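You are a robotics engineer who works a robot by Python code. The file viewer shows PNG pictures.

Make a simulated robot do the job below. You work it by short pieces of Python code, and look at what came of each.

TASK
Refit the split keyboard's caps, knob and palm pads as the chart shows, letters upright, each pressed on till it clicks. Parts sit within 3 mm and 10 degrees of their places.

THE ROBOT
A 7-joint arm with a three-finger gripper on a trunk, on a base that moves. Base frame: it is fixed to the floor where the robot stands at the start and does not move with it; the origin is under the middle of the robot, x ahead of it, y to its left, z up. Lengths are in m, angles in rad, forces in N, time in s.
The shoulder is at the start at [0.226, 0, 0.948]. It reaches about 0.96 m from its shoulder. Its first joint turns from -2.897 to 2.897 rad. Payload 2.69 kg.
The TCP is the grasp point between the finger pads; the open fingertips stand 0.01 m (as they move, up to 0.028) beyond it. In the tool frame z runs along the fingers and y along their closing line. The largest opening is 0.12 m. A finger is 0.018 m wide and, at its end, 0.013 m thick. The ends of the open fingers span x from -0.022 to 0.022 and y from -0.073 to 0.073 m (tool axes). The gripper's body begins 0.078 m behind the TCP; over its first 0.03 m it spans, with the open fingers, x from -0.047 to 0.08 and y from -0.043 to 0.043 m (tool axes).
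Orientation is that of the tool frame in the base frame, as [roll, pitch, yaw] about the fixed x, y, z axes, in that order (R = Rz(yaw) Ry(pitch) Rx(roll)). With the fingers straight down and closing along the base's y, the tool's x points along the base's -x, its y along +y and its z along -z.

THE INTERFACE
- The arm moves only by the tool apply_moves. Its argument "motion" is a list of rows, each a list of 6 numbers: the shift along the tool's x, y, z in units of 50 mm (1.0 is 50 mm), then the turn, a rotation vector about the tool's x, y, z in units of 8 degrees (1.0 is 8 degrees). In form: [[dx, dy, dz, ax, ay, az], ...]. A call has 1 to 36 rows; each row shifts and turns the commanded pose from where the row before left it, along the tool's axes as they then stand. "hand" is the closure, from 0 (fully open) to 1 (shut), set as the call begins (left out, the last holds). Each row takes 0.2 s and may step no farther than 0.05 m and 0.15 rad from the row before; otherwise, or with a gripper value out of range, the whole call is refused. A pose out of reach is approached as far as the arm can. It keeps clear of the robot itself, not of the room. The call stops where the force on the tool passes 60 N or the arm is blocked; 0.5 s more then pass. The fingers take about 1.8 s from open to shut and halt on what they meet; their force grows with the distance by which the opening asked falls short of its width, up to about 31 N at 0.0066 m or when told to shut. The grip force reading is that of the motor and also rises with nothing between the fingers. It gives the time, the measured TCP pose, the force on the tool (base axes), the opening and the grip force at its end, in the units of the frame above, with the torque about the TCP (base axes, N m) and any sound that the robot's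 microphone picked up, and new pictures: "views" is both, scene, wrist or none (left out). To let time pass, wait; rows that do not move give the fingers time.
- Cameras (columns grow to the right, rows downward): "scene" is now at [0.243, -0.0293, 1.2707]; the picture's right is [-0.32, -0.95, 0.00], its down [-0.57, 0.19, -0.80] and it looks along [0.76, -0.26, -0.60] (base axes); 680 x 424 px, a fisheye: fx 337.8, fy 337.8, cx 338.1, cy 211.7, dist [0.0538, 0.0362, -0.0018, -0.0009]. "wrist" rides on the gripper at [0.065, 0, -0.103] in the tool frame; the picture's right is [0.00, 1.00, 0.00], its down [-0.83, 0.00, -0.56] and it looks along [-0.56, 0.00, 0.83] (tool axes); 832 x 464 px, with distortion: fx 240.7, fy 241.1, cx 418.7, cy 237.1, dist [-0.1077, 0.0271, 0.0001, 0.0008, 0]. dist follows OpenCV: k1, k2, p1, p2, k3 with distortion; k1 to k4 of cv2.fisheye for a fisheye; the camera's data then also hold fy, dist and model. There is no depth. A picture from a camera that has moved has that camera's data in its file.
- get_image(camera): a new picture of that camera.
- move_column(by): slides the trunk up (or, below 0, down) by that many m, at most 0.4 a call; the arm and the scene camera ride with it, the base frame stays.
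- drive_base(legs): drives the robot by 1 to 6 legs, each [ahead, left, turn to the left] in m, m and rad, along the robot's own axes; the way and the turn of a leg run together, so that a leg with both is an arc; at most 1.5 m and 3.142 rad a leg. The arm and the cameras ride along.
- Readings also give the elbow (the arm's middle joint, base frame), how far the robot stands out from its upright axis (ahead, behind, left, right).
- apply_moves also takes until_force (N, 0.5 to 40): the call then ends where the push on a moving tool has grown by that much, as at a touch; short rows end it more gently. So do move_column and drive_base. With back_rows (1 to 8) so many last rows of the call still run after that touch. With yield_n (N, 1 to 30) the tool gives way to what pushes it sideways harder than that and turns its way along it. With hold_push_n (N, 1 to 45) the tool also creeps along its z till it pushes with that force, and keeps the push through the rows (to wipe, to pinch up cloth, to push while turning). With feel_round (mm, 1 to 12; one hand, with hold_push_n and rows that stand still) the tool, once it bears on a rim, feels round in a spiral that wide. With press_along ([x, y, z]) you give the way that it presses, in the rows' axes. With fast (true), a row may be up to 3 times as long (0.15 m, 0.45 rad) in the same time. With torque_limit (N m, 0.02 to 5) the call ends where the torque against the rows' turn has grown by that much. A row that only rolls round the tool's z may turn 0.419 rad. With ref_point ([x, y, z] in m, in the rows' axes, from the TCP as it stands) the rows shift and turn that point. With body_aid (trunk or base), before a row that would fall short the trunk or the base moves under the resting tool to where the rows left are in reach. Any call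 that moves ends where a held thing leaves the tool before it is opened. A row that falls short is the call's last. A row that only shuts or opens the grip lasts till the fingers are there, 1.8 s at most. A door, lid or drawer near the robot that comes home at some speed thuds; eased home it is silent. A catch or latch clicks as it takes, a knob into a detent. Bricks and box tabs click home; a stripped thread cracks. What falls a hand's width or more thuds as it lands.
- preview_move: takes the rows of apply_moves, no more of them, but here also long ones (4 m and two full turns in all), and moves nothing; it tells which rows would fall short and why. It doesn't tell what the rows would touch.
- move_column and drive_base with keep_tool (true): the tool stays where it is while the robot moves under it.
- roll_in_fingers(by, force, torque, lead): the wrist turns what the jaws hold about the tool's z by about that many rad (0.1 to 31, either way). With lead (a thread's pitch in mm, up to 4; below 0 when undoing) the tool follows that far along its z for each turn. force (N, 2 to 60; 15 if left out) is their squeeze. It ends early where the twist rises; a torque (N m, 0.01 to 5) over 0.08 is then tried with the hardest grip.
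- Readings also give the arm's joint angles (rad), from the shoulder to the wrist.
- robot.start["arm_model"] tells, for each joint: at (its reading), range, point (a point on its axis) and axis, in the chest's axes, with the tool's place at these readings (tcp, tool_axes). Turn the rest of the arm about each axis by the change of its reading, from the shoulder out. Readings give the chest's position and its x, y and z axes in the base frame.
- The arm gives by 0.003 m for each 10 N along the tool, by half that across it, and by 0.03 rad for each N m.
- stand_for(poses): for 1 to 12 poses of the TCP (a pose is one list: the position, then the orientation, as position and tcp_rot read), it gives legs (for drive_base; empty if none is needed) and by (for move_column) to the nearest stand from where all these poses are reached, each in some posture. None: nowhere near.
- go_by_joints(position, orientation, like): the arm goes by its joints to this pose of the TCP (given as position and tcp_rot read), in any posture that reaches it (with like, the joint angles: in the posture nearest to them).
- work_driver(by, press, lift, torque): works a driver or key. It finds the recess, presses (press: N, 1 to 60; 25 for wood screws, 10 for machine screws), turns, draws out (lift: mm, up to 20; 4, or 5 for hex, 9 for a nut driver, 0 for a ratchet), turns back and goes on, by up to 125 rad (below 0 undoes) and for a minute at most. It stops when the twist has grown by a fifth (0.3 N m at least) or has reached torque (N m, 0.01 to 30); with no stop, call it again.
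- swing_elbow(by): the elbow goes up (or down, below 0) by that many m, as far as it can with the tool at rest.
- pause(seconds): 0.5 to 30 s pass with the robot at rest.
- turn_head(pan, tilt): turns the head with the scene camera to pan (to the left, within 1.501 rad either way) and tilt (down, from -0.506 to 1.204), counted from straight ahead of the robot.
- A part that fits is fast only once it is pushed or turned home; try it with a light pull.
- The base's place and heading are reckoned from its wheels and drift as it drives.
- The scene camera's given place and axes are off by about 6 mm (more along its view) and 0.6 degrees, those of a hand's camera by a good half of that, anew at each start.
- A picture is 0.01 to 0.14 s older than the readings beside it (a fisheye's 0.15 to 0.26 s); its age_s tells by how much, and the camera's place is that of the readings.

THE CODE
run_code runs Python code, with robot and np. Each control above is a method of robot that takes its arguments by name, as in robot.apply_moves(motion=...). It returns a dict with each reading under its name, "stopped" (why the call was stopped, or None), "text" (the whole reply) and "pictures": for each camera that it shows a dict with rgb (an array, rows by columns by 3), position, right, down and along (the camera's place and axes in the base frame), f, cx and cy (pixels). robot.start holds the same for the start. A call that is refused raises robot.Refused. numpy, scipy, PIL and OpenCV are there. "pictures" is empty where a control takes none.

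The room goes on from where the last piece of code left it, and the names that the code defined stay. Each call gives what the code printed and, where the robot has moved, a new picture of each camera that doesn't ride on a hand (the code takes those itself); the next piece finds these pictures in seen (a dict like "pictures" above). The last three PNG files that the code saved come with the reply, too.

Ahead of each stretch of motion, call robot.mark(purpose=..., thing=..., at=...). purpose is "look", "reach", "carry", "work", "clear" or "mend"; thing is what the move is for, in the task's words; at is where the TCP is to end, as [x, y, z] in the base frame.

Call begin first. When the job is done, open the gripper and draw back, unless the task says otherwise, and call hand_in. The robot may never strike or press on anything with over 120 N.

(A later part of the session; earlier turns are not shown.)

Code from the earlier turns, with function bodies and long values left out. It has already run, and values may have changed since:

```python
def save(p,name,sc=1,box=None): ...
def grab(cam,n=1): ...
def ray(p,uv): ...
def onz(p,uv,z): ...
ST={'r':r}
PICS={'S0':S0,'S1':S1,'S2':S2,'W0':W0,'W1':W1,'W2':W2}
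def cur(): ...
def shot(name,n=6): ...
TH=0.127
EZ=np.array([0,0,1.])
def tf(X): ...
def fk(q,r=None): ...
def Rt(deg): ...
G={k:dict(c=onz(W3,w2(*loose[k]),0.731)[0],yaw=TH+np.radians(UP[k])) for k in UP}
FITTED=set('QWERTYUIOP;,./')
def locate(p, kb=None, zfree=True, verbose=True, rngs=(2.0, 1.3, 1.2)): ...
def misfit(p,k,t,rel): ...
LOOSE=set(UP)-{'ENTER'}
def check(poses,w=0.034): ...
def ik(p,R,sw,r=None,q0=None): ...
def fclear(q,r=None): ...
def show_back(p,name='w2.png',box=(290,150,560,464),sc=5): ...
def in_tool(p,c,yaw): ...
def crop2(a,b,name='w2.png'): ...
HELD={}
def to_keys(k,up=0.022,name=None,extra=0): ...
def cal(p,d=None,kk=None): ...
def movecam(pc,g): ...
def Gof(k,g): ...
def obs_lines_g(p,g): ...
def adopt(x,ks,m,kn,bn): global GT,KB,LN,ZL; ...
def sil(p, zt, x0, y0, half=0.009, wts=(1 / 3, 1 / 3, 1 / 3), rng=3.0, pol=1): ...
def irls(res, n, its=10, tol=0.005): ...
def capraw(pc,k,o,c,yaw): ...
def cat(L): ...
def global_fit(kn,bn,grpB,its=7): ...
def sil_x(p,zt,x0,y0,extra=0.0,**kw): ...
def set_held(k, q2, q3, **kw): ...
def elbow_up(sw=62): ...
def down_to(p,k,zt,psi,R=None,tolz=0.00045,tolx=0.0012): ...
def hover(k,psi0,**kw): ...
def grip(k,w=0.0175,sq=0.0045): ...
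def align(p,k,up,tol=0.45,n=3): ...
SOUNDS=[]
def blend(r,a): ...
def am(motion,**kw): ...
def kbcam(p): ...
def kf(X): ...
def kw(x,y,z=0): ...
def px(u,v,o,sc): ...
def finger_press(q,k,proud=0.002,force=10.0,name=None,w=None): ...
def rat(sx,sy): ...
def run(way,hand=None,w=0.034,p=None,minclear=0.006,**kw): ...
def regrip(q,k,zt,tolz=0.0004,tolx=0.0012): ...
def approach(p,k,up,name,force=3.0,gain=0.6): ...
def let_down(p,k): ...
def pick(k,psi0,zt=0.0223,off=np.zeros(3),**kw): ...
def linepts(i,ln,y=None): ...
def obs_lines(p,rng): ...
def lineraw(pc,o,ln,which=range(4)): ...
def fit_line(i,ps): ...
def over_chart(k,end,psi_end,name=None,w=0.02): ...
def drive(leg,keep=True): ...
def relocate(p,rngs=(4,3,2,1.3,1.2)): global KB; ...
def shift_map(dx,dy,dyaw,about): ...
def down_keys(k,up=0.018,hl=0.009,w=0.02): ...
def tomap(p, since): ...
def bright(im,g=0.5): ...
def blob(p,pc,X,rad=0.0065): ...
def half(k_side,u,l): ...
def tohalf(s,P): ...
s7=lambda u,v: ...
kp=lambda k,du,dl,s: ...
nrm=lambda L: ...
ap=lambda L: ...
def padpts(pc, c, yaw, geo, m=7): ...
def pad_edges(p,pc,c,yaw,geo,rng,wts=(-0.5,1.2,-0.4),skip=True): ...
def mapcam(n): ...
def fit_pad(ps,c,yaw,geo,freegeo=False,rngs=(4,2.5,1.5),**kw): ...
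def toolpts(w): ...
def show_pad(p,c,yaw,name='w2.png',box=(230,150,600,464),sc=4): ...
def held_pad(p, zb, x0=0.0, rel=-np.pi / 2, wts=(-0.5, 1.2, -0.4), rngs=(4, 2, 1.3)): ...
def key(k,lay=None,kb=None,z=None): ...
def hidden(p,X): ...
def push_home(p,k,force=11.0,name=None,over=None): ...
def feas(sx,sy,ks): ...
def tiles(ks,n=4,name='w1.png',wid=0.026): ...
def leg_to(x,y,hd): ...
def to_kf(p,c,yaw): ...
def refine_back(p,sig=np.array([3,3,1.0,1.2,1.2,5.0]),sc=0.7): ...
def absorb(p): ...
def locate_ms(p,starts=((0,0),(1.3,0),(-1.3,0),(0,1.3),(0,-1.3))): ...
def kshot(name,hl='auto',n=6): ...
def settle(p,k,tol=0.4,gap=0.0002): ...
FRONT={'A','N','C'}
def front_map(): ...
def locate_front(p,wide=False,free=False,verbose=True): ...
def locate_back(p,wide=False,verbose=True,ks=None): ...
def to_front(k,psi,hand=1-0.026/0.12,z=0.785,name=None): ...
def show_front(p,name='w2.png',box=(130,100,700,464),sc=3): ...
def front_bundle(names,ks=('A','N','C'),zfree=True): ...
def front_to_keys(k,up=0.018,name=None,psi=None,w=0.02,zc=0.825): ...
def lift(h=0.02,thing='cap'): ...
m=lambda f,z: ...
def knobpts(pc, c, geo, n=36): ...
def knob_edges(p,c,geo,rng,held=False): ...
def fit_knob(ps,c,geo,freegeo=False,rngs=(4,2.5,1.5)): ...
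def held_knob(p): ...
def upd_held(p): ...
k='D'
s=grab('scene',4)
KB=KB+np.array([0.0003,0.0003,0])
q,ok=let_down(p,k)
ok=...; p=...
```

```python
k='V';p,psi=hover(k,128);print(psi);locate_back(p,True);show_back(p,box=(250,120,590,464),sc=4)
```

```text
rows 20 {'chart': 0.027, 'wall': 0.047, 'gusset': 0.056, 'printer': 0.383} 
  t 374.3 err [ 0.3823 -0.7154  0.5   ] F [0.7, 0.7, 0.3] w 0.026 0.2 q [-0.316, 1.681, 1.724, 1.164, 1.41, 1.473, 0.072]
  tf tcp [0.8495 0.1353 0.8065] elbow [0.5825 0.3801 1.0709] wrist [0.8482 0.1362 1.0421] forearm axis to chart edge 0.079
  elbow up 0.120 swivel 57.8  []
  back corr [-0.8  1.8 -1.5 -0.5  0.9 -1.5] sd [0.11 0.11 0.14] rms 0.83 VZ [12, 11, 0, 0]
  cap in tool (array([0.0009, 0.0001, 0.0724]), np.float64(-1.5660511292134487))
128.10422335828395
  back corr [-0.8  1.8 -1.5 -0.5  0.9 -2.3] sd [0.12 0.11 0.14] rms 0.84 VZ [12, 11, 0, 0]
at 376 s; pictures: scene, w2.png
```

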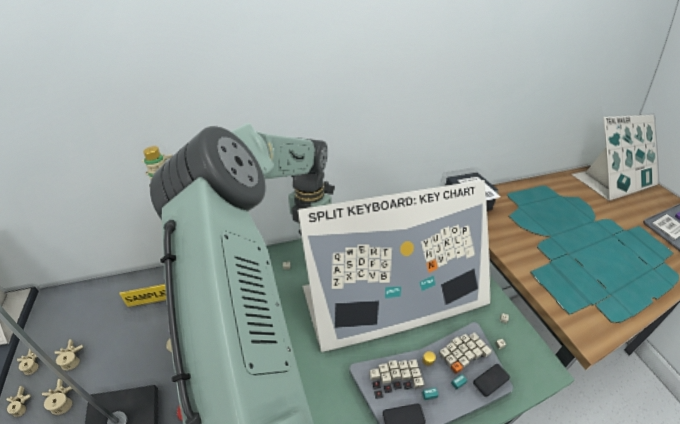

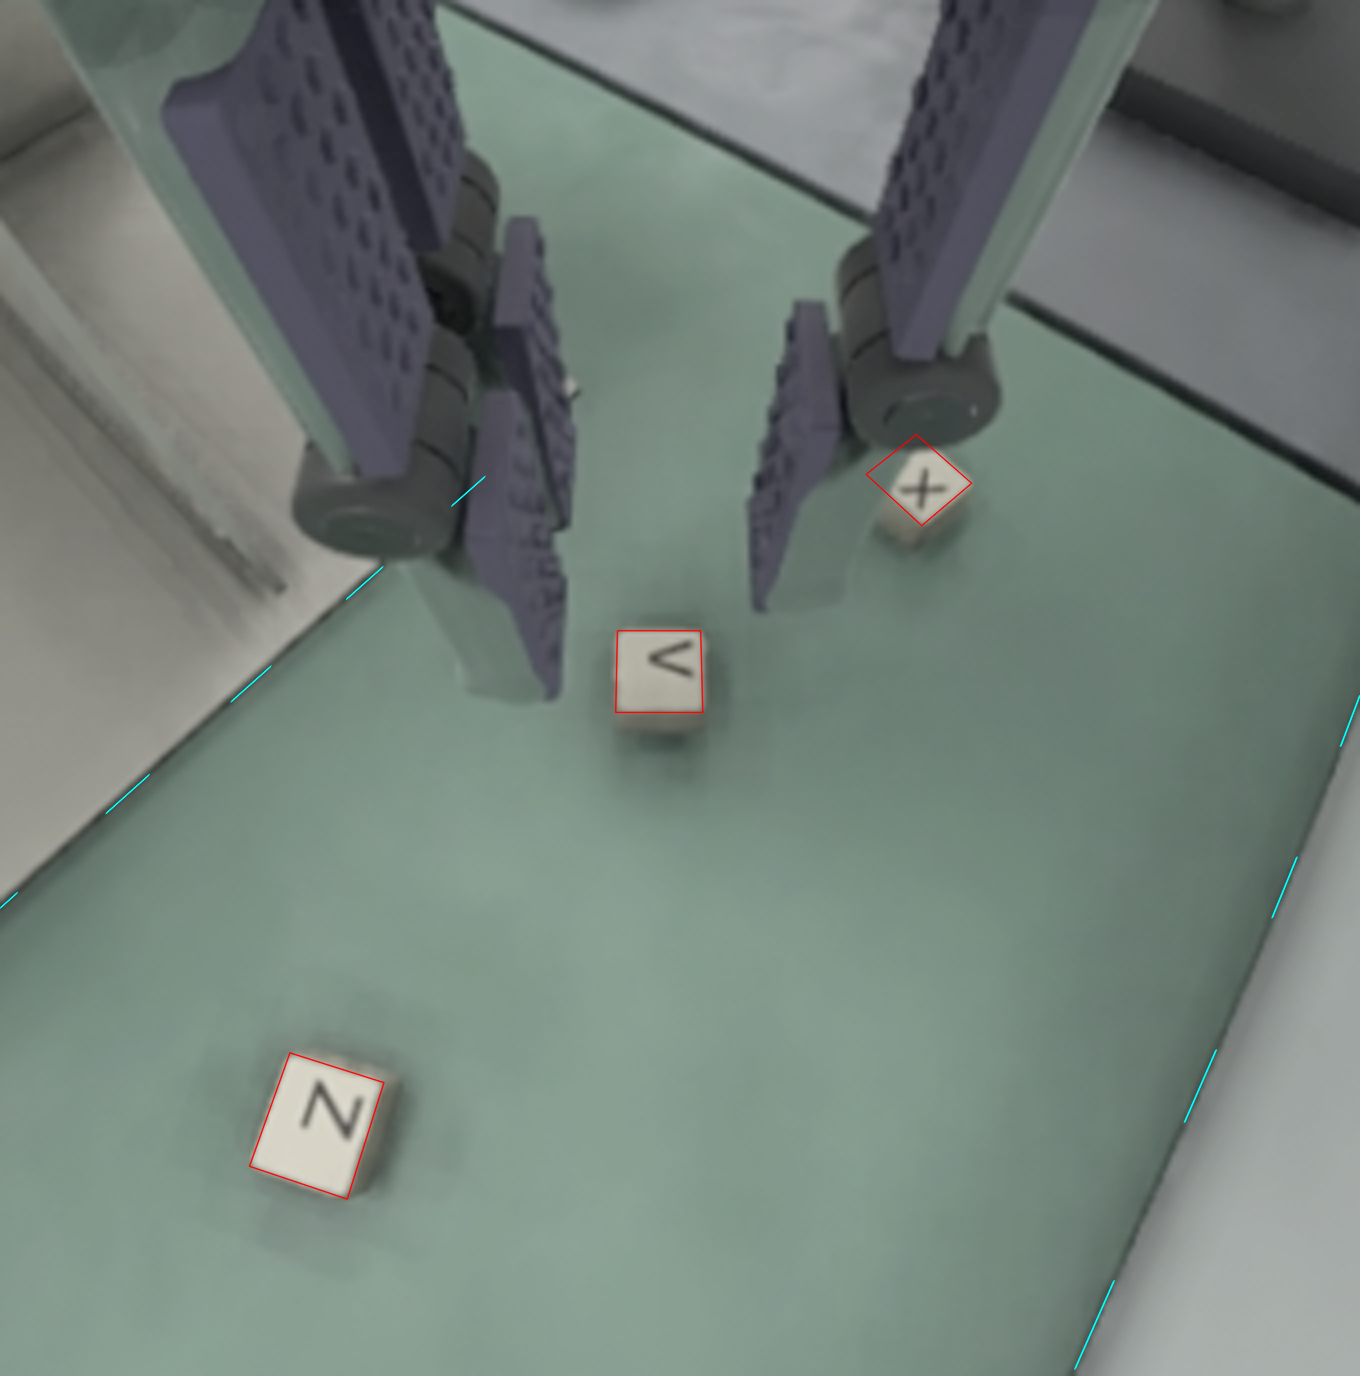

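```python
shift_map(0.0005,-0.0011,0.001,np.r_[cur()[0][:2],0]);front_map();locate_back(p)
q2=down_to(p,k,0.0219,psi,tolz=0.00068);q3=grip(k);set_held(k,q2,q3);crop2(q2,q3)
```

```text
back corr [-0.3  0.7 -1.5 -0.6  0.7 -1. ] sd [0.11 0.1  0.14] rms 0.87 VZ [14, 11, 0, 0]
  forearm will be 0.063 off
  tf tcp [0.8504 0.1352 0.7549] elbow [0.5795 0.3283 1.1305] wrist [0.8511 0.1345 0.9907] forearm axis to chart edge 0.062
  swivel 45.6 F [0.4, 0.0, 0.0] []
  back corr [ 0.4 -0.8 -1.8 -1.2  1.1  0.1] sd [0.07 0.06 0.09] rms 1.18 VZ [11, 11, 0, 0]
  cap in tool [-0.4442  0.3616 21.2678] rel -90.0
  grip 0.0178 17.9 [-0.3, -0.2, 0.7] ['mean force: [-0.26, -0.22, 0.14]']
  back corr [ 0.5 -0.5 -1.2 -1.2  1.6  2.6] sd [0.1  0.07 0.16] rms 0.82 Z [12, 11, 0, 0]
  held z 21.47, x by outline [-0.4944 -0.6824] by map+letter -0.40 ncc 0.98
at 378 s; pictures: scene, w2.png
```

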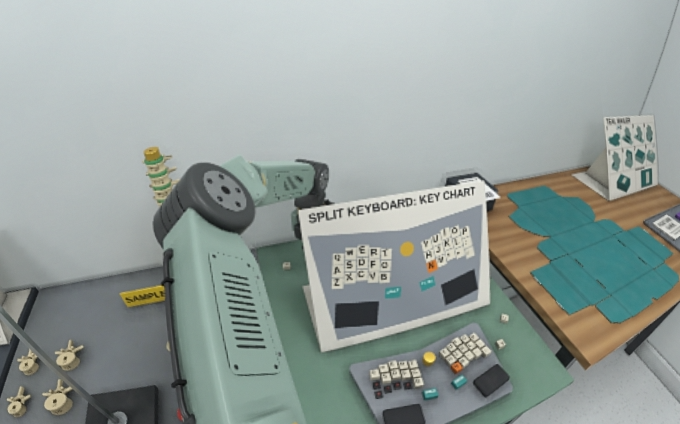

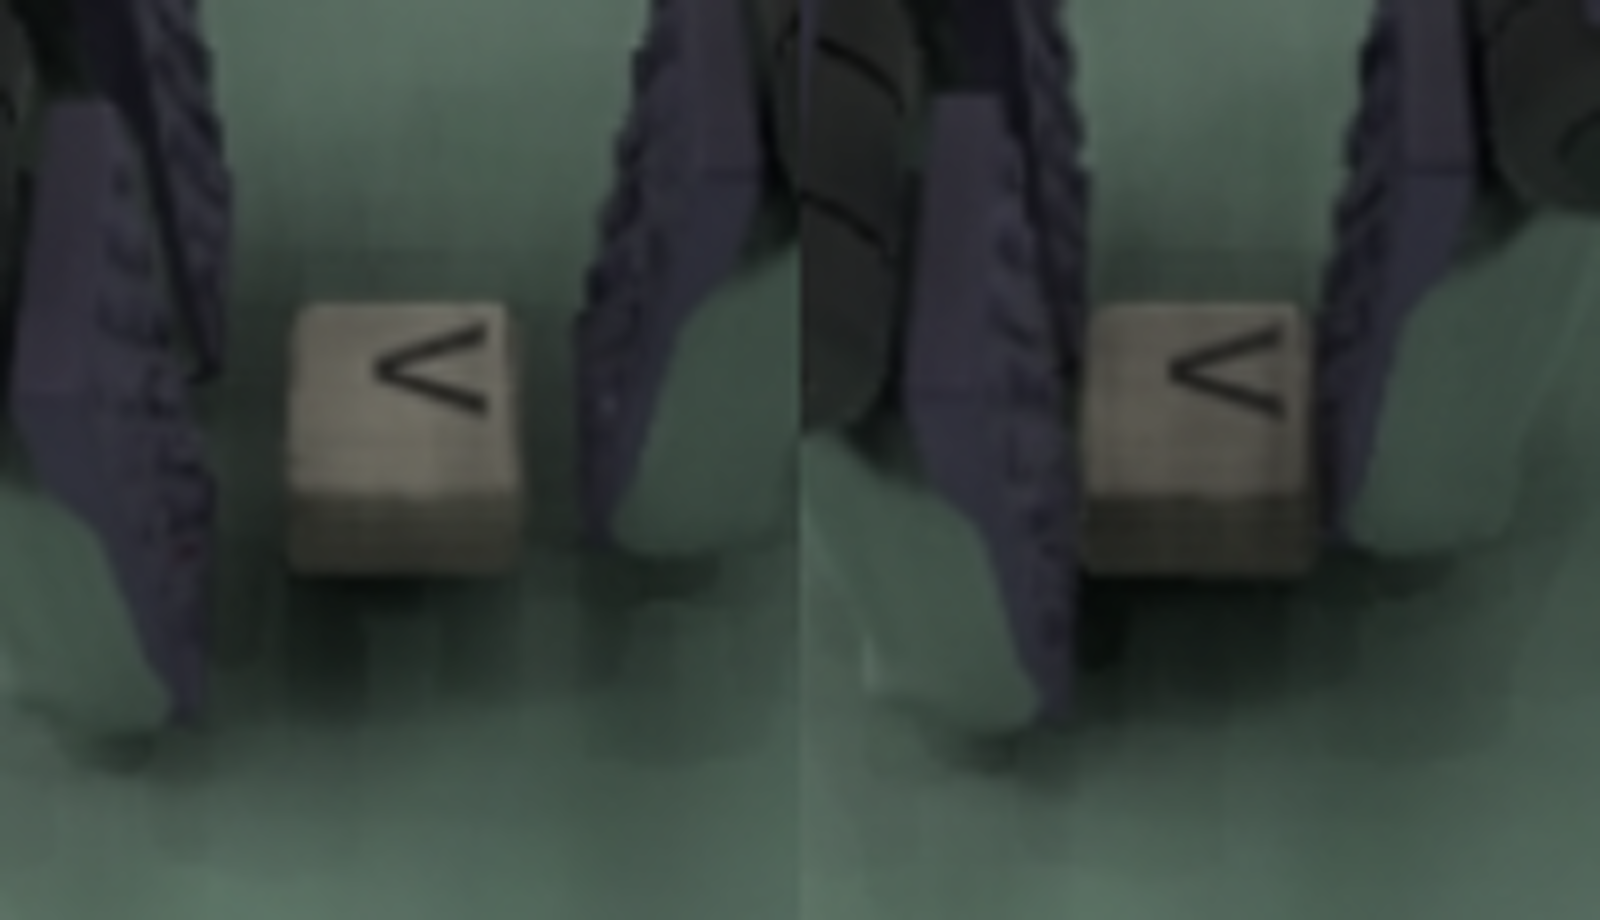

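```python
assert q3['r']['grip_width']>0.017
HELD['t0'][0]-=0.0002
p=to_keys(k,up=0.018);p=approach(p,k,0.005,k+'5',gain=0.4);p=settle(p,k,0.68)
save(p['rgb'][::-1,::-1],'w1.png',5,(300,150,540,360))
```

```text
rows 22 {'chart': 0.03, 'wall': 0.046, 'gusset': 0.052, 'printer': 0.381} 
  t 383.0 err [ 0.3965  2.0022 -0.2102] F [-0.6, -0.7, -0.5] w 0.0178 17.5 q [-0.379, 1.738, 1.655, 2.37, 1.511, 1.393, -0.223]
  kb shift [-0.64  0.39 -1.87] dz 0.35 scores [89, 89, 89, 89, 89]
  held at [-0.6637  0.3059 21.472 ] rel -90.0 ncc 0.97
  cap off: tool x -1.85 y -0.03, above seat 17.75 mm, yaw 0.01 deg, tilt [-0.1047  0.0157]
  cap off: tool x -1.85 y -0.03, above seat 17.75 mm, yaw 0.01 deg, tilt [-0.1047  0.0157]
  F [0.1, 0.2, 0.3] []
  kb shift [-1.05  0.46 -1.33] dz 0.81 scores [60, 59, 60, 60, 60]
  held at [-0.6564  0.3049 21.472 ] rel -90.0 ncc 0.98
  cap off: tool x 0.48 y -1.38, above seat 5.97 mm, yaw 0.07 deg, tilt [-0.1273 -0.0062]
  cmd [-0.3332  0.9962  0.3909] F [0.7, -0.2, -1.2] [-0.367, 1.724, 1.689, 2.365, 1.545, 1.379, -0.234]
  kb shift [ 0.22 -0.18 -2.02] dz 0.21 scores [67, 67, 34, 67, 67]
  held at [-0.6571  0.2977 21.472 ] rel -90.0 ncc 0.98
  cap off: tool x 0.35 y -0.17, above seat 5.97 mm, yaw 0.09 deg, tilt [0.0094 0.0772]
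  cmd [-0.2633  0.1193  1.3913] F [0.4, 0.8, 1.3] [-0.365, 1.723, 1.695, 2.365, 1.55, 1.377, -0.234]
  kb shift [ 0.37  0.33 -2.73] dz 0.66 scores [62, 62, 31, 62, 62]
  held at [-0.661   0.3105 21.472 ] rel -90.1 ncc 0.98
  cap off: tool x 0.30 y -0.21, above seat 4.10 mm, yaw 0.05 deg, tilt [-0.0616 -0.027 ]
at 385 s; pictures: scene, w1.png
```

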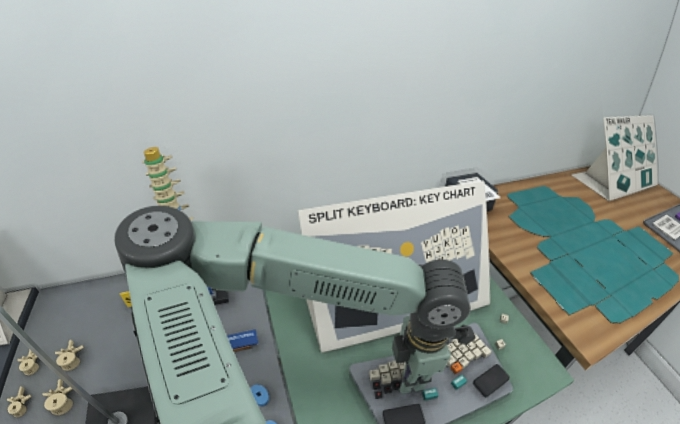

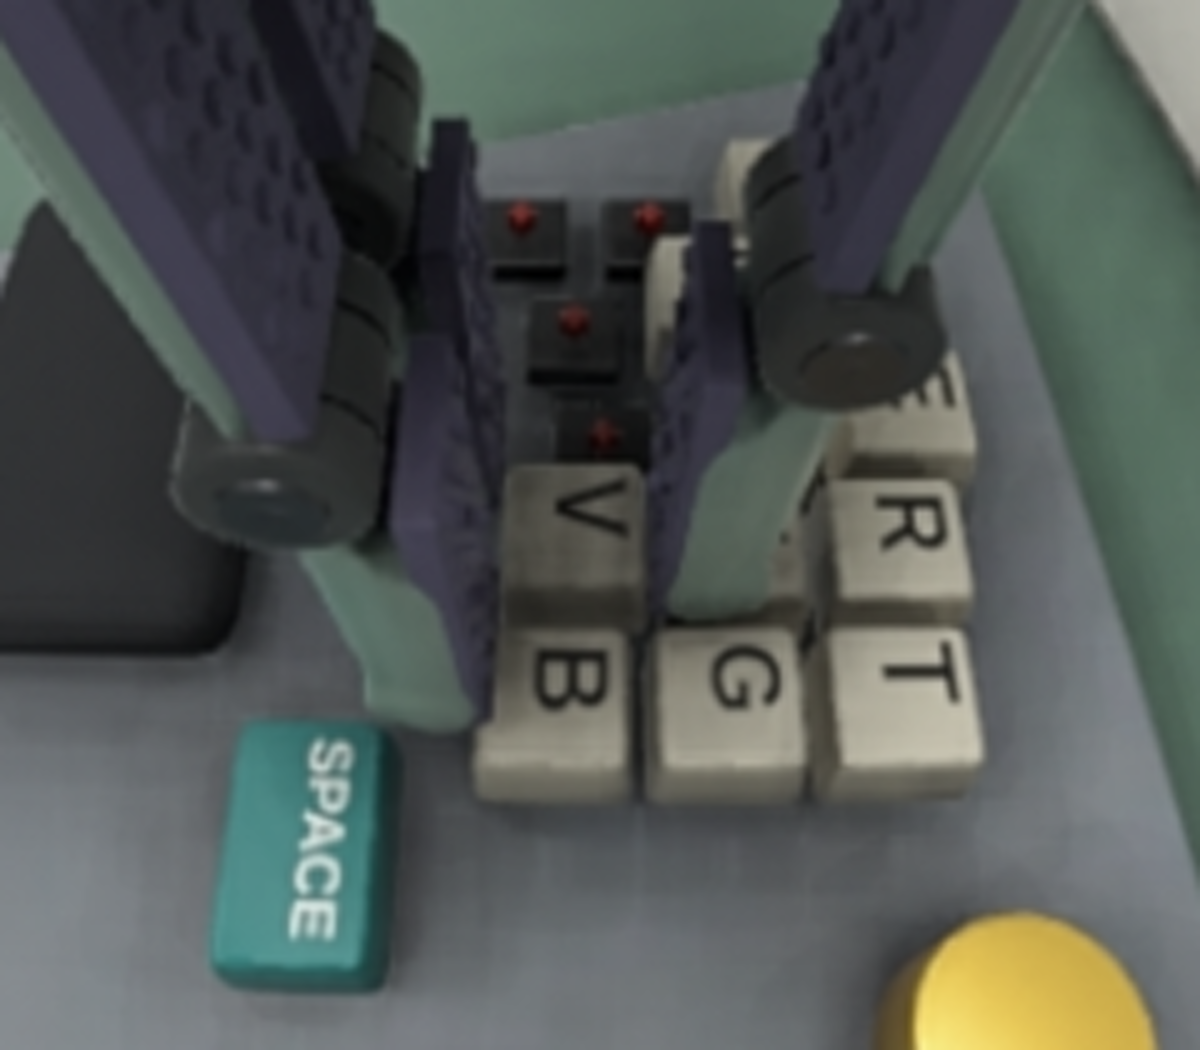

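```python
print(k,HELD['k'],HELD['t']*1e3,sorted(FITTED),LOOSE,FRONT)
print({a:ST['r'][a] for a in('time','position','grip_width','grip_force','contact_force')},SOUNDS[-4:])
p=kshot(k+'6');upd_held(p);p['e']=misfit(p,k,HELD['t'],HELD['rel'])
save(p['rgb'][::-1,::-1],'w1.png',4,(300,150,540,360))
```

```text
V V [-0.661  0.35  21.472] [',', '.', '/', ';', 'B', 'D', 'E', 'ENTER', 'F', 'G', 'H', 'I', 'J', 'K', 'L', 'M', 'N', 'O', 'P', 'Q', 'R', 'S', 'SPACE', 'T', 'U', 'W', 'Y', 'knob', 'padL', 'padR'] {'Z', 'X'} {'A', 'C'}
{'time': 385.0, 'position': [0.7839, -0.2083, 0.7818], 'grip_width': 0.0178, 'grip_force': 17.8, 'contact_force': [0.4, 0.8, 1.3]} [(309.3, 'heard: snap'), (323.3, 'heard: snap'), (344.2, 'heard: snap'), (370.0, 'heard: snap')]
  kb shift [ 0.38  0.33 -2.66] dz 0.65 scores [62, 62, 32, 62, 62]
  held at [-0.6596  0.3094 21.472 ] rel -90.1 ncc 0.98
  cap off: tool x 0.30 y -0.21, above seat 4.11 mm, yaw 0.05 deg, tilt [-0.0616 -0.027 ]
at 385 s; pictures: w1.png
```

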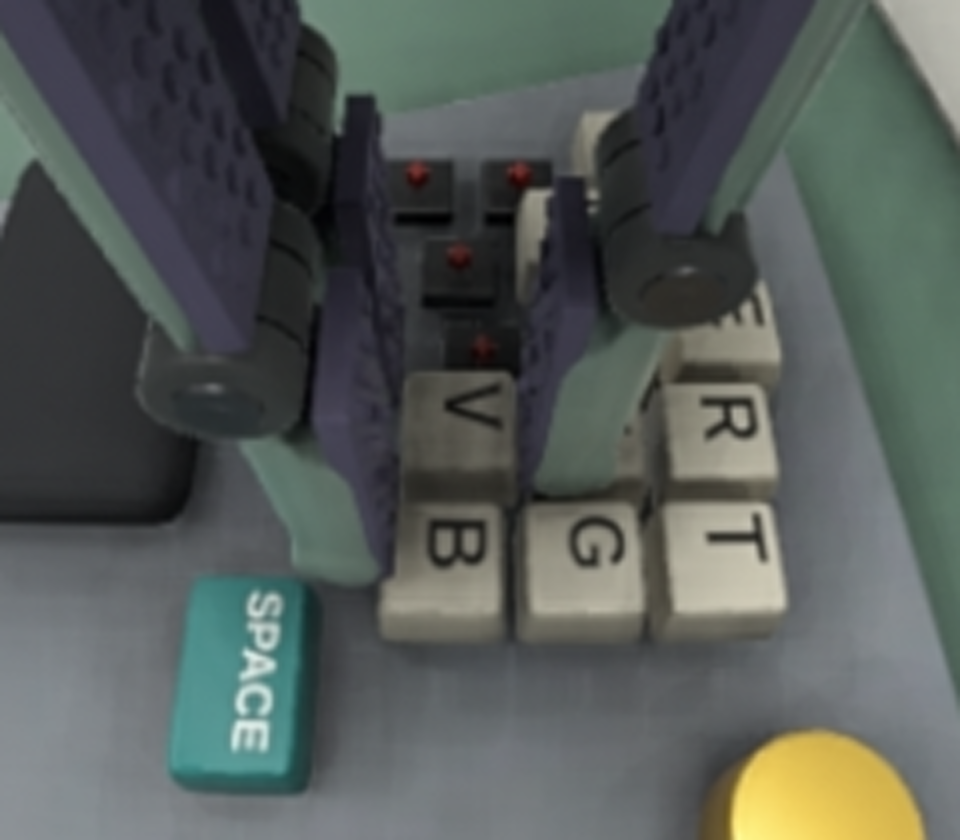

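```python
q,ok=let_down(p,k);print(ok)
if ok:
    p,ok=finger_press(q,k);print(ok);save(p['rgb'][::-1,::-1],'w1.png',4,(300,150,540,360))
```

```text
kb shift [ 0.32  0.37 -3.19] dz 0.64 scores [66, 66, 34, 66, 66]
  if resting 1.8 proud: off [0.3132 0.1776] turned -0.1 ncc 0.96
True
  >>> heard: snap
STOPPED stopped in row 10: the force on the tool changed by as much as was asked; the commanded pose now lies on the row's line, as far along as the tool got
  F [-0.2, 0.4, 2.0] [-0.01, -0.05, 0.01] ['heard: snap', 'stopped in row 10:']
  kb shift [-0.19 -0.56 -2.14] dz -0.46 scores [94, 94, 94, 94, 94]
  tip over seat [-0.3943  0.0527 -0.0408]
True
at 389 s; pictures: scene, w2.png, w1.png
```

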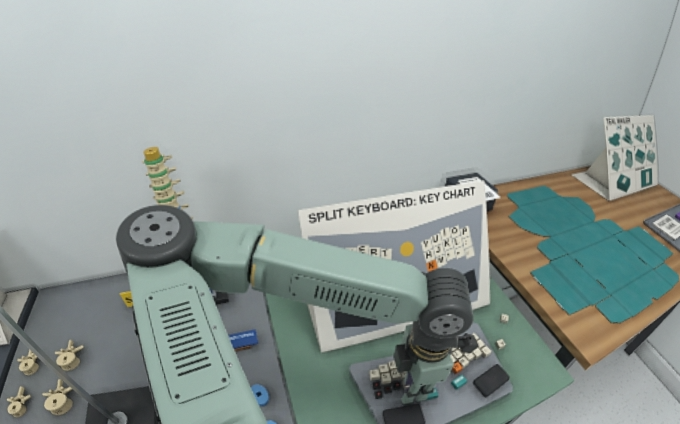

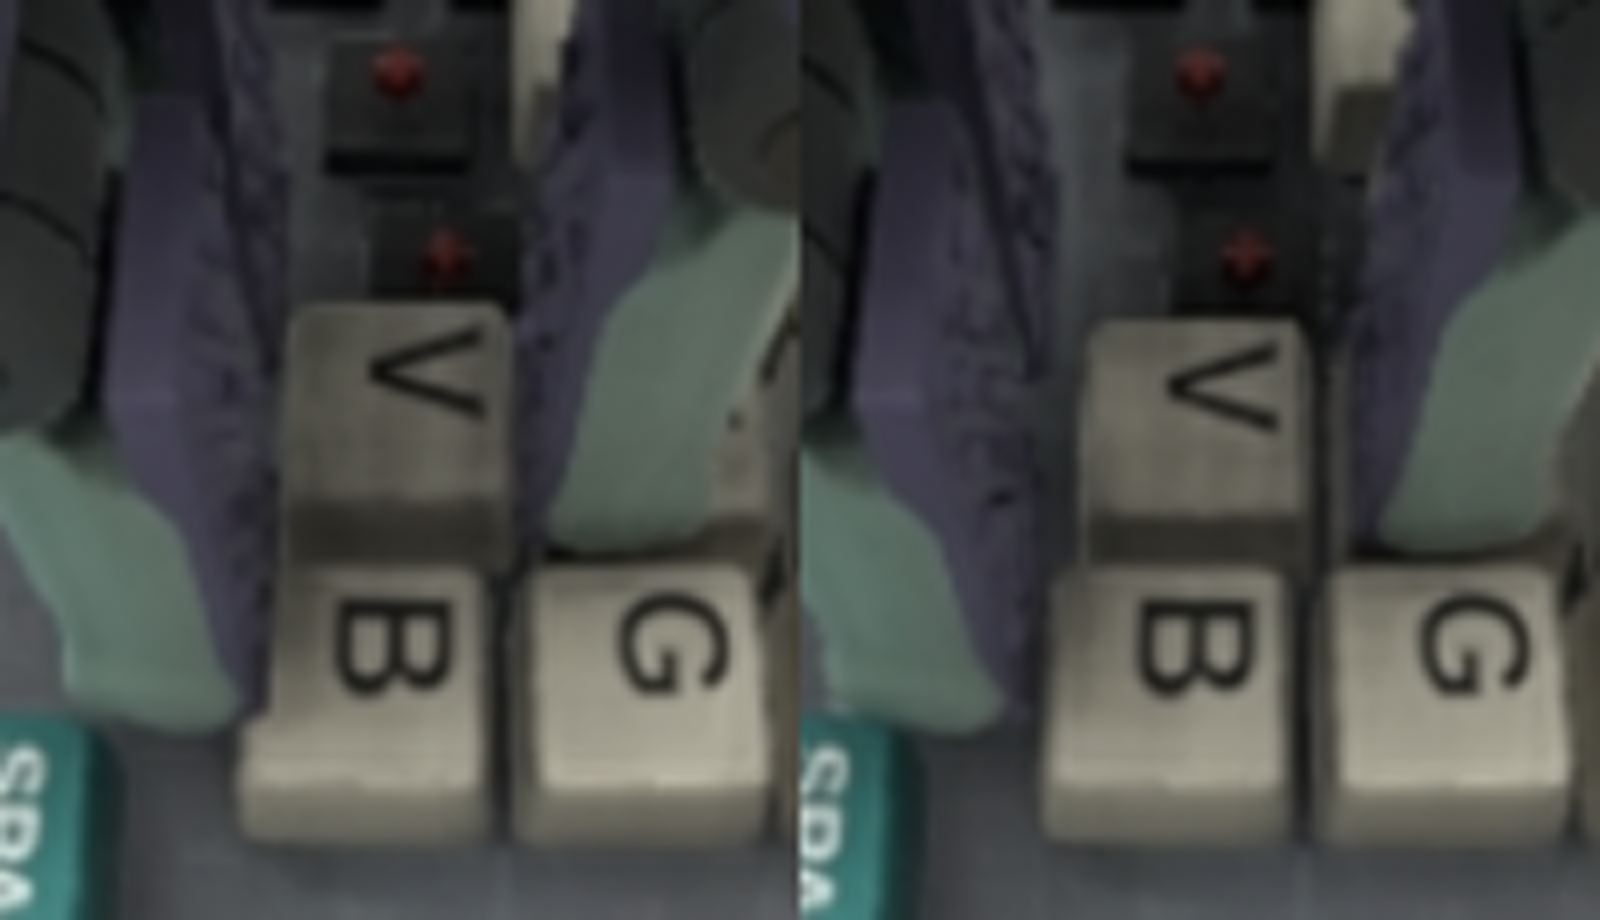

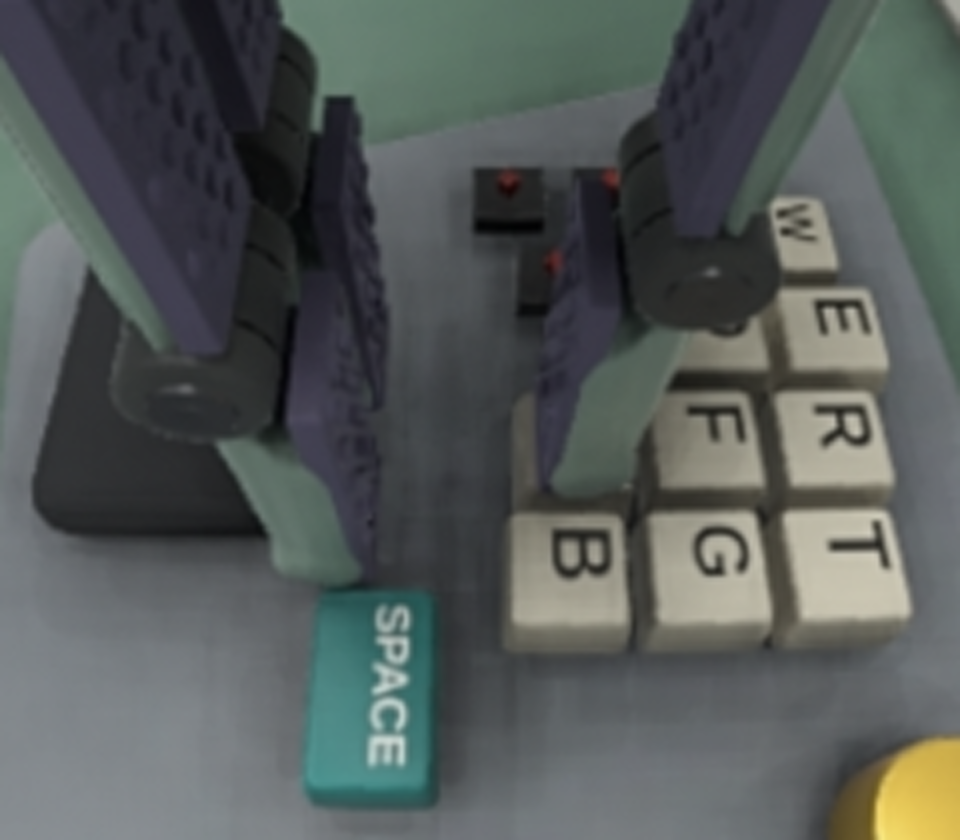

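```python
s=grab('scene',3);pL=cal(PICS['Ld'])
def tri2(a,ua,b,ub):
    A=np.zeros((3,3));B_=np.zeros(3)
    for c_,u in((a,ua),(b,ub)):
        d=ray(c_,np.array([u],float)).ravel();d/=np.linalg.norm(d);M=np.eye(3)-np.outer(d,d);A+=M;B_+=M@c_['position']
    return np.linalg.solve(A,B_)
X=tri2(s,(587,362),pL,(831-228/2,463-686/2));print('corner',tf(X))
d=ray(s,np.array([(492,250)],float)).ravel();o=s['position'];E2=o+d*(X[2]-o[2])/d[2];print('edge further back',tf(E2))
k='C';front_map();psi=np.degrees(G[k]['yaw']-TH)+90
P=tf(G[k]['c']+EZ*0.021+toolpts(0.026)@Rt(psi).T);low=P[P[:,2]<tf(X)[2]+0.03];print(psi,'tool: min y of all',P[:,1].min(),'min y near table height',low[:,1].min())
q_,e=ik(G[k]['c']+EZ*0.022,Rt(psi),10,q0=ST['r']['joint angles']);print(e,q_,fclear(q_),tf(fk(q_)[0][3]))
assert low[:,1].min()>tf(X)[1]+0.015
to_front(k,psi);p=shot('C1');locate_front(p);print(in_tool(p,G[k]['c'],G[k]['yaw']));show_front(p)
```

```text
corner [ 0.3287 -0.2929  0.7831]
edge further back [ 0.6882 -0.3024  0.7831]
135.39990383334504 tool: min y of all -0.30867420665398815 min y near table height -0.2794008818616401
1.155964213239713e-11 [ 0.4281  1.6144  1.7561  1.2961  1.4774  1.4047 -0.9417] 0.1836274138419794 [0.5424 0.1214 1.0469]
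Traceback (most recent call last):
  File "code151", line 12, in <module>
    assert low[:,1].min()>tf(X)[1]+0.015
           ^^^^^^^^^^^^^^^^^^^^^^^^^^^^^
AssertionError
at 389 s; pictures: none, as the robot has not moved
```

```python
def un(u,v,box=(130,100),sc=3): return np.array([831-(box[0]+u/sc),463-(box[1]+v/sc)])
for n,pts in (('N1',((0,522),(250,380),(490,245))),('N2',((0,335),(200,238),(420,133)))):
    pc=cal(PICS[n]);print(n,[[tf(np.array(onz(pc,un(*uv),z)).ravel())[:2].round(3).tolist() for uv in pts] for z in (0.775,0.783,0.79)])
i=np.argsort(low[:,1])[:3];print(low[i])
```

```text
N1 [[[0.596, -0.311], [0.548, -0.31], [0.493, -0.309]], [[0.59, -0.301], [0.546, -0.301], [0.494, -0.299]], [[0.585, -0.293], [0.544, -0.292], [0.496, -0.291]]]
N2 [[[0.573, -0.311], [0.541, -0.311], [0.499, -0.309]], [[0.567, -0.297], [0.538, -0.297], [0.5, -0.296]], [[0.562, -0.285], [0.536, -0.285], [0.502, -0.284]]]
[[ 0.5147 -0.2794  0.7542]
 [ 0.5147 -0.2794  0.7892]
 [ 0.5217 -0.2695  0.7192]]
at 389 s; pictures: none, as the robot has not moved
```

```python
to_front(k,psi);p=shot('C1');locate_front(p);print(in_tool(p,G[k]['c'],G[k]['yaw']));show_front(p)
```

```text
rows 10 {'chart': 0.04, 'wall': 0.365, 'gusset': 0.137, 'printer': 0.225} 
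  t 391.4 err [ 0.2813 -1.1902  2.    ] F [-0.2, -0.7, 0.5] w 0.0259 0.1 q [0.426, 1.679, 1.752, 1.302, 1.415, 1.424, -0.934]
  front corr [-1.1 -1.2 -0.3 -0.   0.1  2.2] sd [0.14 0.13 0.28] rms 0.73 AC 
(array([-0.0009, -0.001 ,  0.0537]), np.float64(-1.5714707456485186))
at 391 s; pictures: scene, w2.png
```

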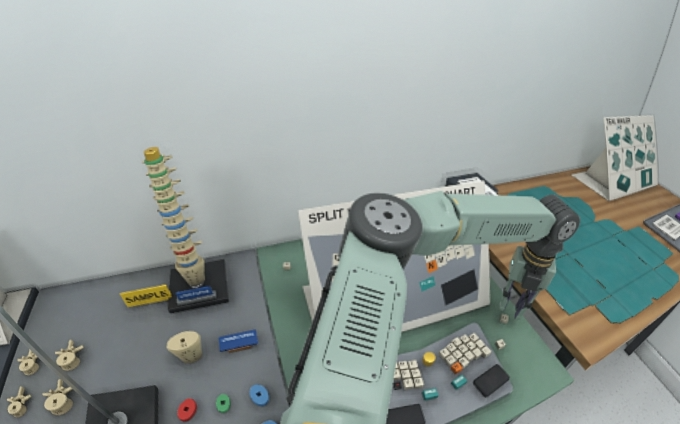

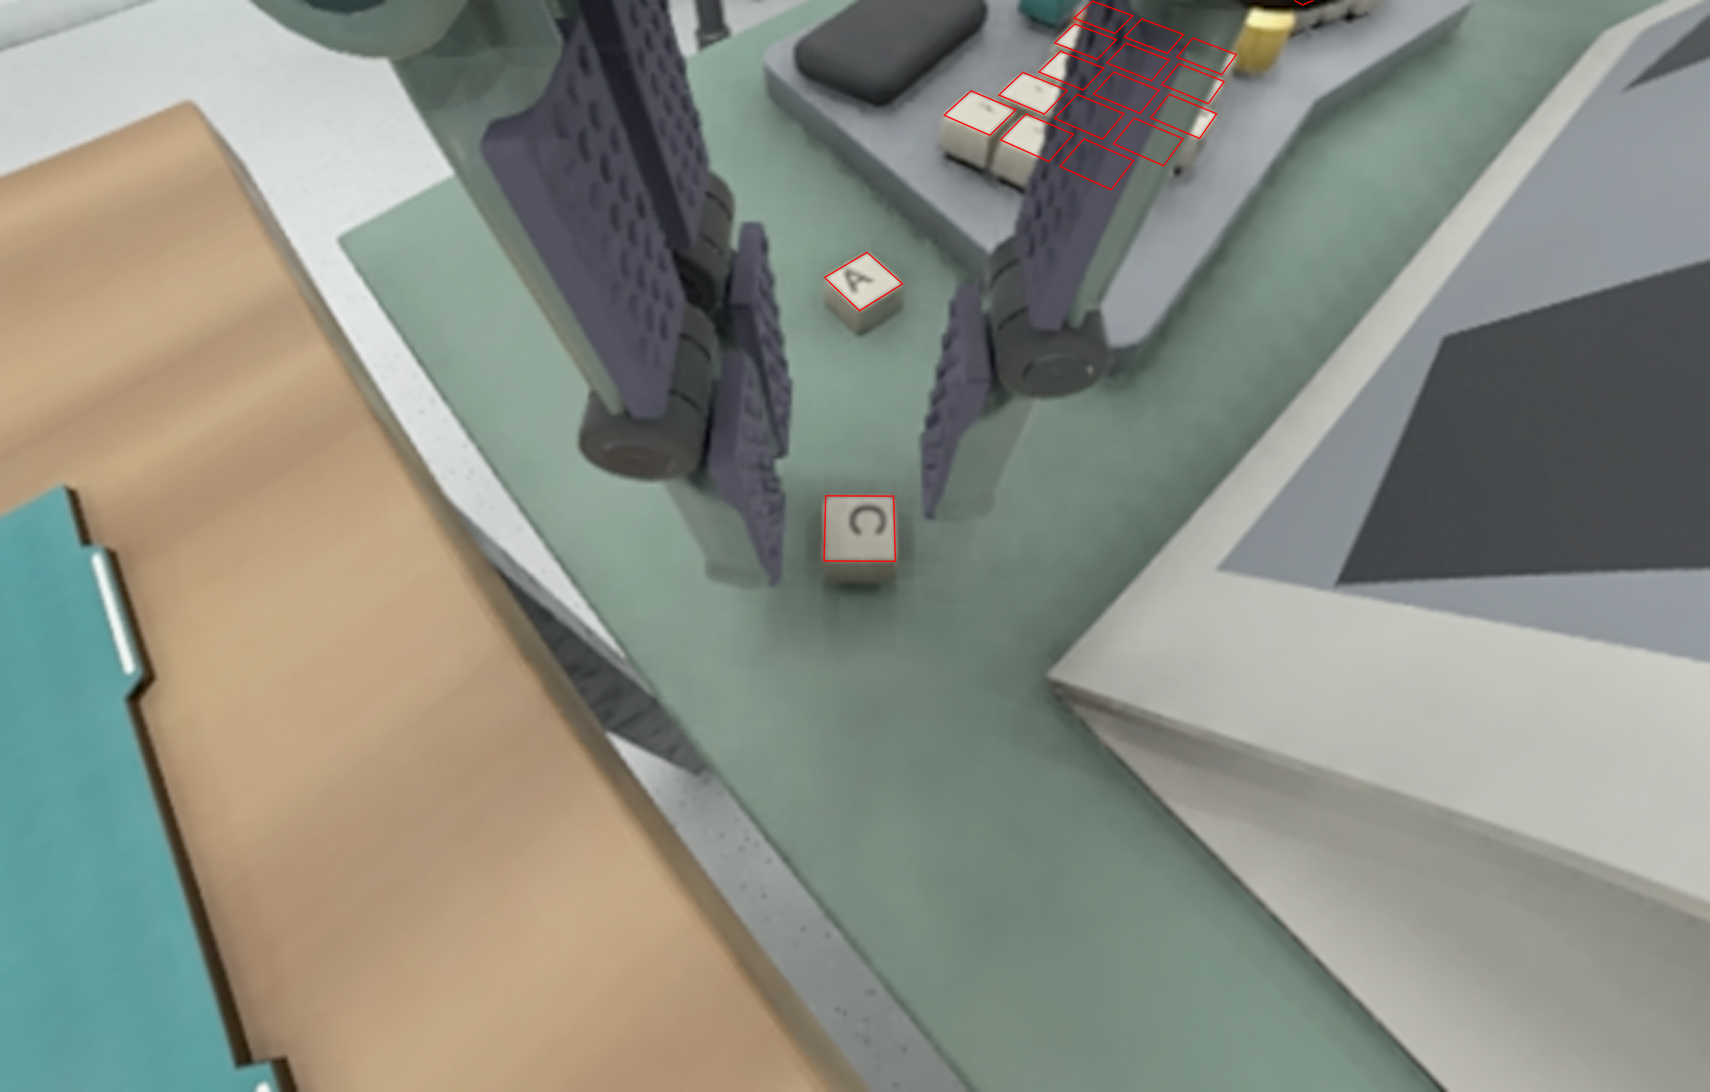

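```python
print(check([(G[k]['c']+EZ*0.0217,Rt(psi))],0.026))
q2=down_to(p,k,0.0218,psi,tolz=0.00065);q3=grip(k);set_held(k,q2,q3);crop2(q2,q3)
```

```text
{'chart': 0.031, 'wall': 0.365, 'gusset': 0.143, 'printer': 0.225}
  forearm will be 0.179 off
  tf tcp [ 0.525  -0.2351  0.7552] elbow [0.543  0.1229 1.0541] wrist [ 0.5253 -0.2329  0.9911] forearm axis to chart edge 0.186
  swivel 12.0 F [0.3, 0.2, -0.3] []
  front corr [-0.5 -0.   0.3  0.   0.   4.9] sd [0.16 0.13 0.25] rms 0.83 AC 
  cap in tool [ 0.2158  1.2352 21.5884] rel -90.1
  grip 0.0174 18.5 [0.3, 0.9, 0.9] ['mean force: [0.15, 0.03, -0.1]']
  front corr [-0.3 -0.1  0.2  0.   0.  -0. ] sd [0.57 0.47 0.64] rms 0.32 A 
  held z 21.58, x by outline [0.1384 0.4813] by map+letter -0.00 ncc 0.98
at 394 s; pictures: scene, w2.png
```

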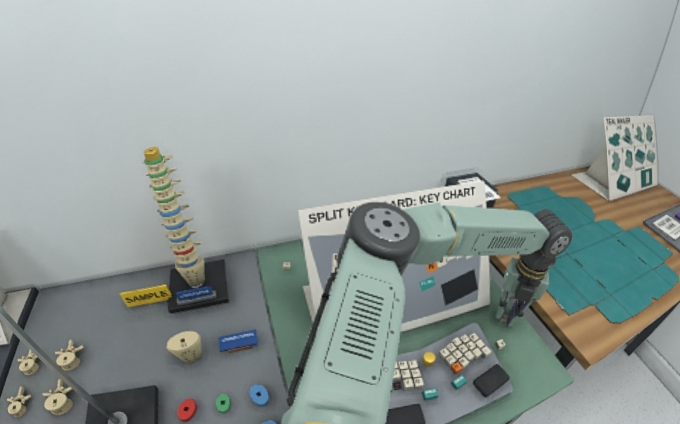

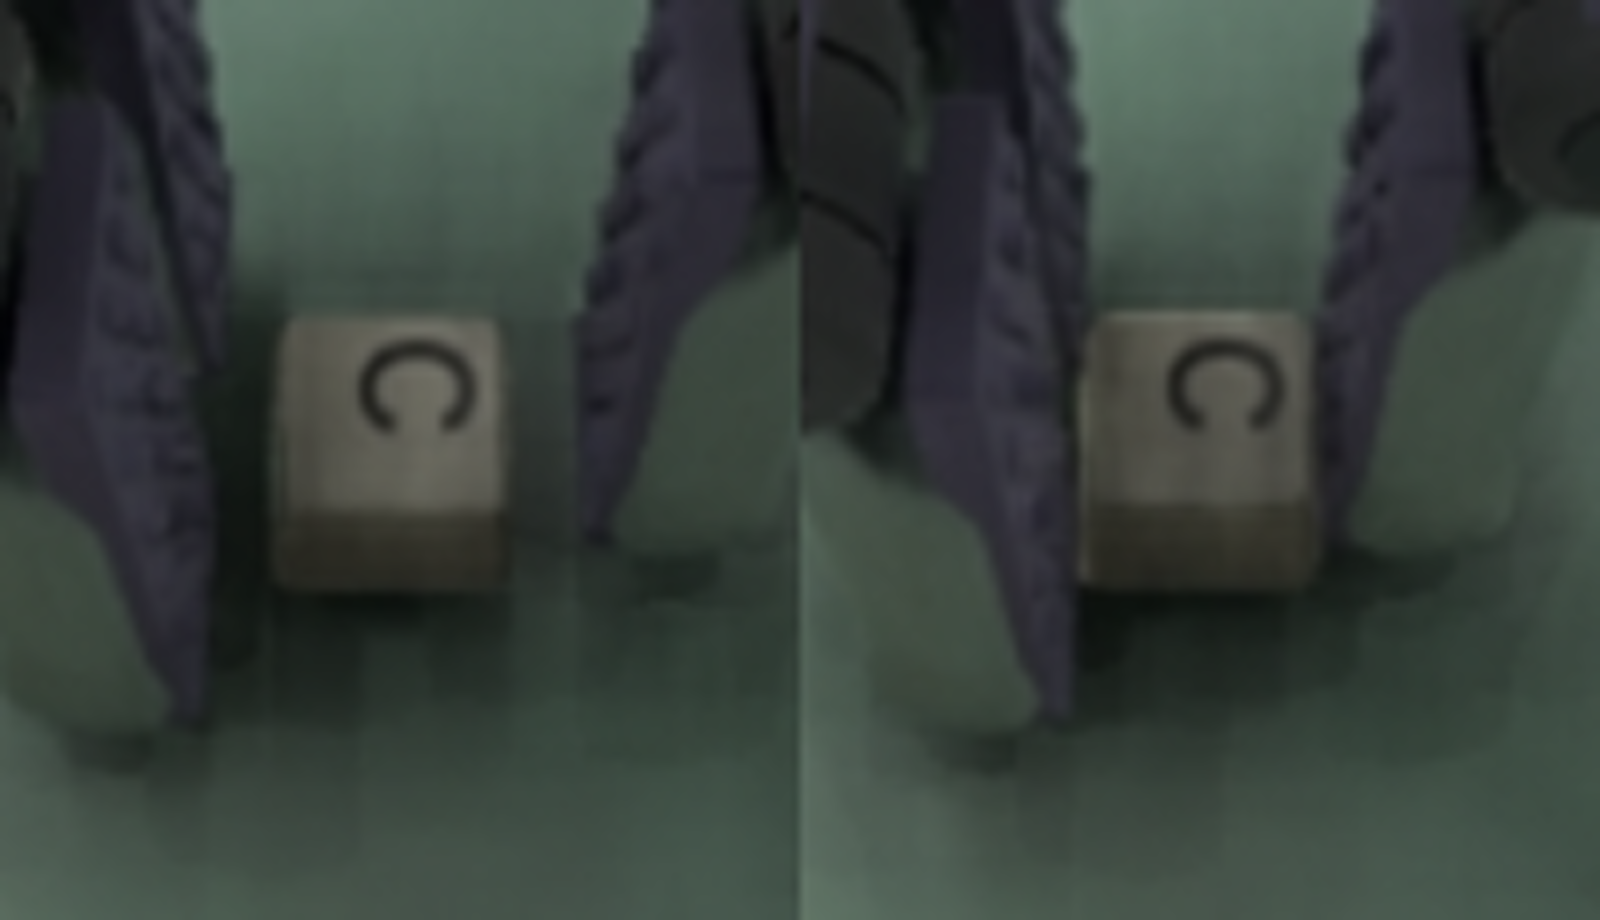

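```python
assert q3['r']['grip_width']>0.017
HELD['t0'][0]-=0.0002
p=front_to_keys(k,zc=0.83);p=approach(p,k,0.0048,k+'5',gain=0.4);p=settle(p,k,0.68)
save(p['rgb'][::-1,::-1],'w1.png',4,(300,150,540,360))
```

```text
rows 11 {'chart': 0.036, 'wall': 0.364, 'gusset': 0.133, 'printer': 0.225} 
  t 396.3 err [0.724  0.6645 1.7842] F [-0.5, -1.2, -0.7] w 0.0174 17.7 q [-0.45, 1.742, 1.646, 2.393, 1.508, 1.393, -0.178]
  kb shift [ 0.25  0.59 -0.83] dz -0.36 scores [117, 117, 117, 117, 60]
  held at [-0.039   0.3264 21.5776] rel -89.3 ncc 0.98
  cap off: tool x -0.86 y -1.10, above seat 20.33 mm, yaw 0.14 deg, tilt [ 0.0027 -0.1038]
  cap off: tool x -0.86 y -1.10, above seat 20.33 mm, yaw 0.14 deg, tilt [ 0.0027 -0.1038]
  F [-0.3, 0.1, -0.6] []
  kb shift [ 0.42  0.48 -2.79] dz 0.52 scores [109, 109, 65, 109, 61]
  held at [ 0.0017  0.3065 21.5776] rel -88.6 ncc 0.98
  cap off: tool x -1.18 y 0.24, above seat 4.33 mm, yaw 0.24 deg, tilt [ 0.004 -0.208]
  cmd [ 0.8847 -0.1659 -0.1368] F [-0.6, 0.4, 0.5] [-0.438, 1.724, 1.691, 2.391, 1.553, 1.375, -0.19]
  kb shift [-0.63 -0.05 -3.94] dz -0.38 scores [97, 51, 97, 97, 97]
  held at [ 0.0165  0.2969 21.5776] rel -88.1 ncc 0.98
  cap off: tool x 0.10 y -0.64, above seat 4.27 mm, yaw 0.24 deg, tilt [ 0.0753 -0.0861]
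at 398 s; pictures: scene, w1.png
```

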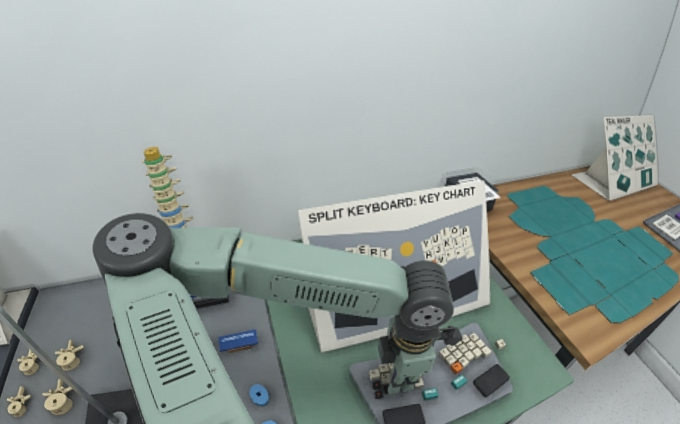

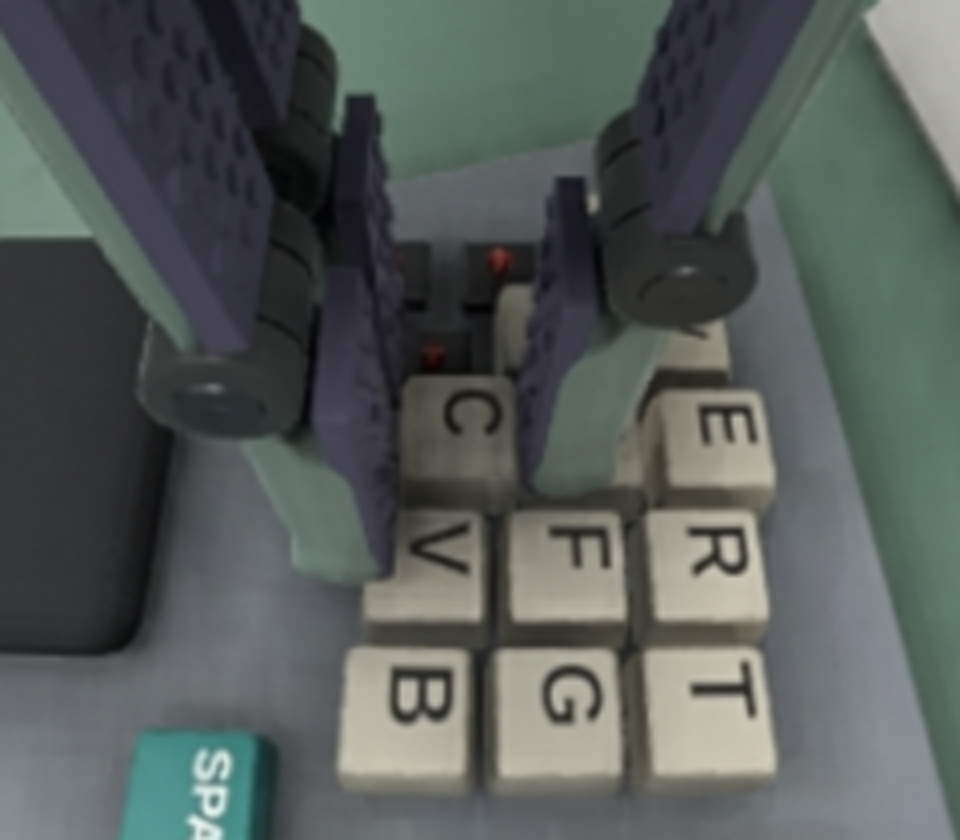

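```python
q,ok=let_down(p,k);print(ok)
if ok:
    p,ok=finger_press(q,k);print(ok);save(p['rgb'][::-1,::-1],'w1.png',4,(300,150,540,360))
```

```text
kb shift [-0.61 -0.02 -3.59] dz -0.36 scores [98, 98, 98, 98, 98]
  if resting 1.8 proud: off [0.215  0.0051] turned 0.7 ncc 0.96
True
  >>> heard: snap
STOPPED stopped in row 10: the force on the tool changed by as much as was asked; the commanded pose now lies on the row's line, as far along as the tool got
  F [1.1, 0.3, 1.8] [-0.01, -0.02, 0.01] ['heard: snap', 'stopped in row 10:']
  kb shift [-0.41  0.49 -1.65] dz 0.38 scores [123, 123, 123, 123, 76]
  tip over seat [ 0.3761 -0.1593  0.0807]
True
at 402 s; pictures: scene, w2.png, w1.png
```

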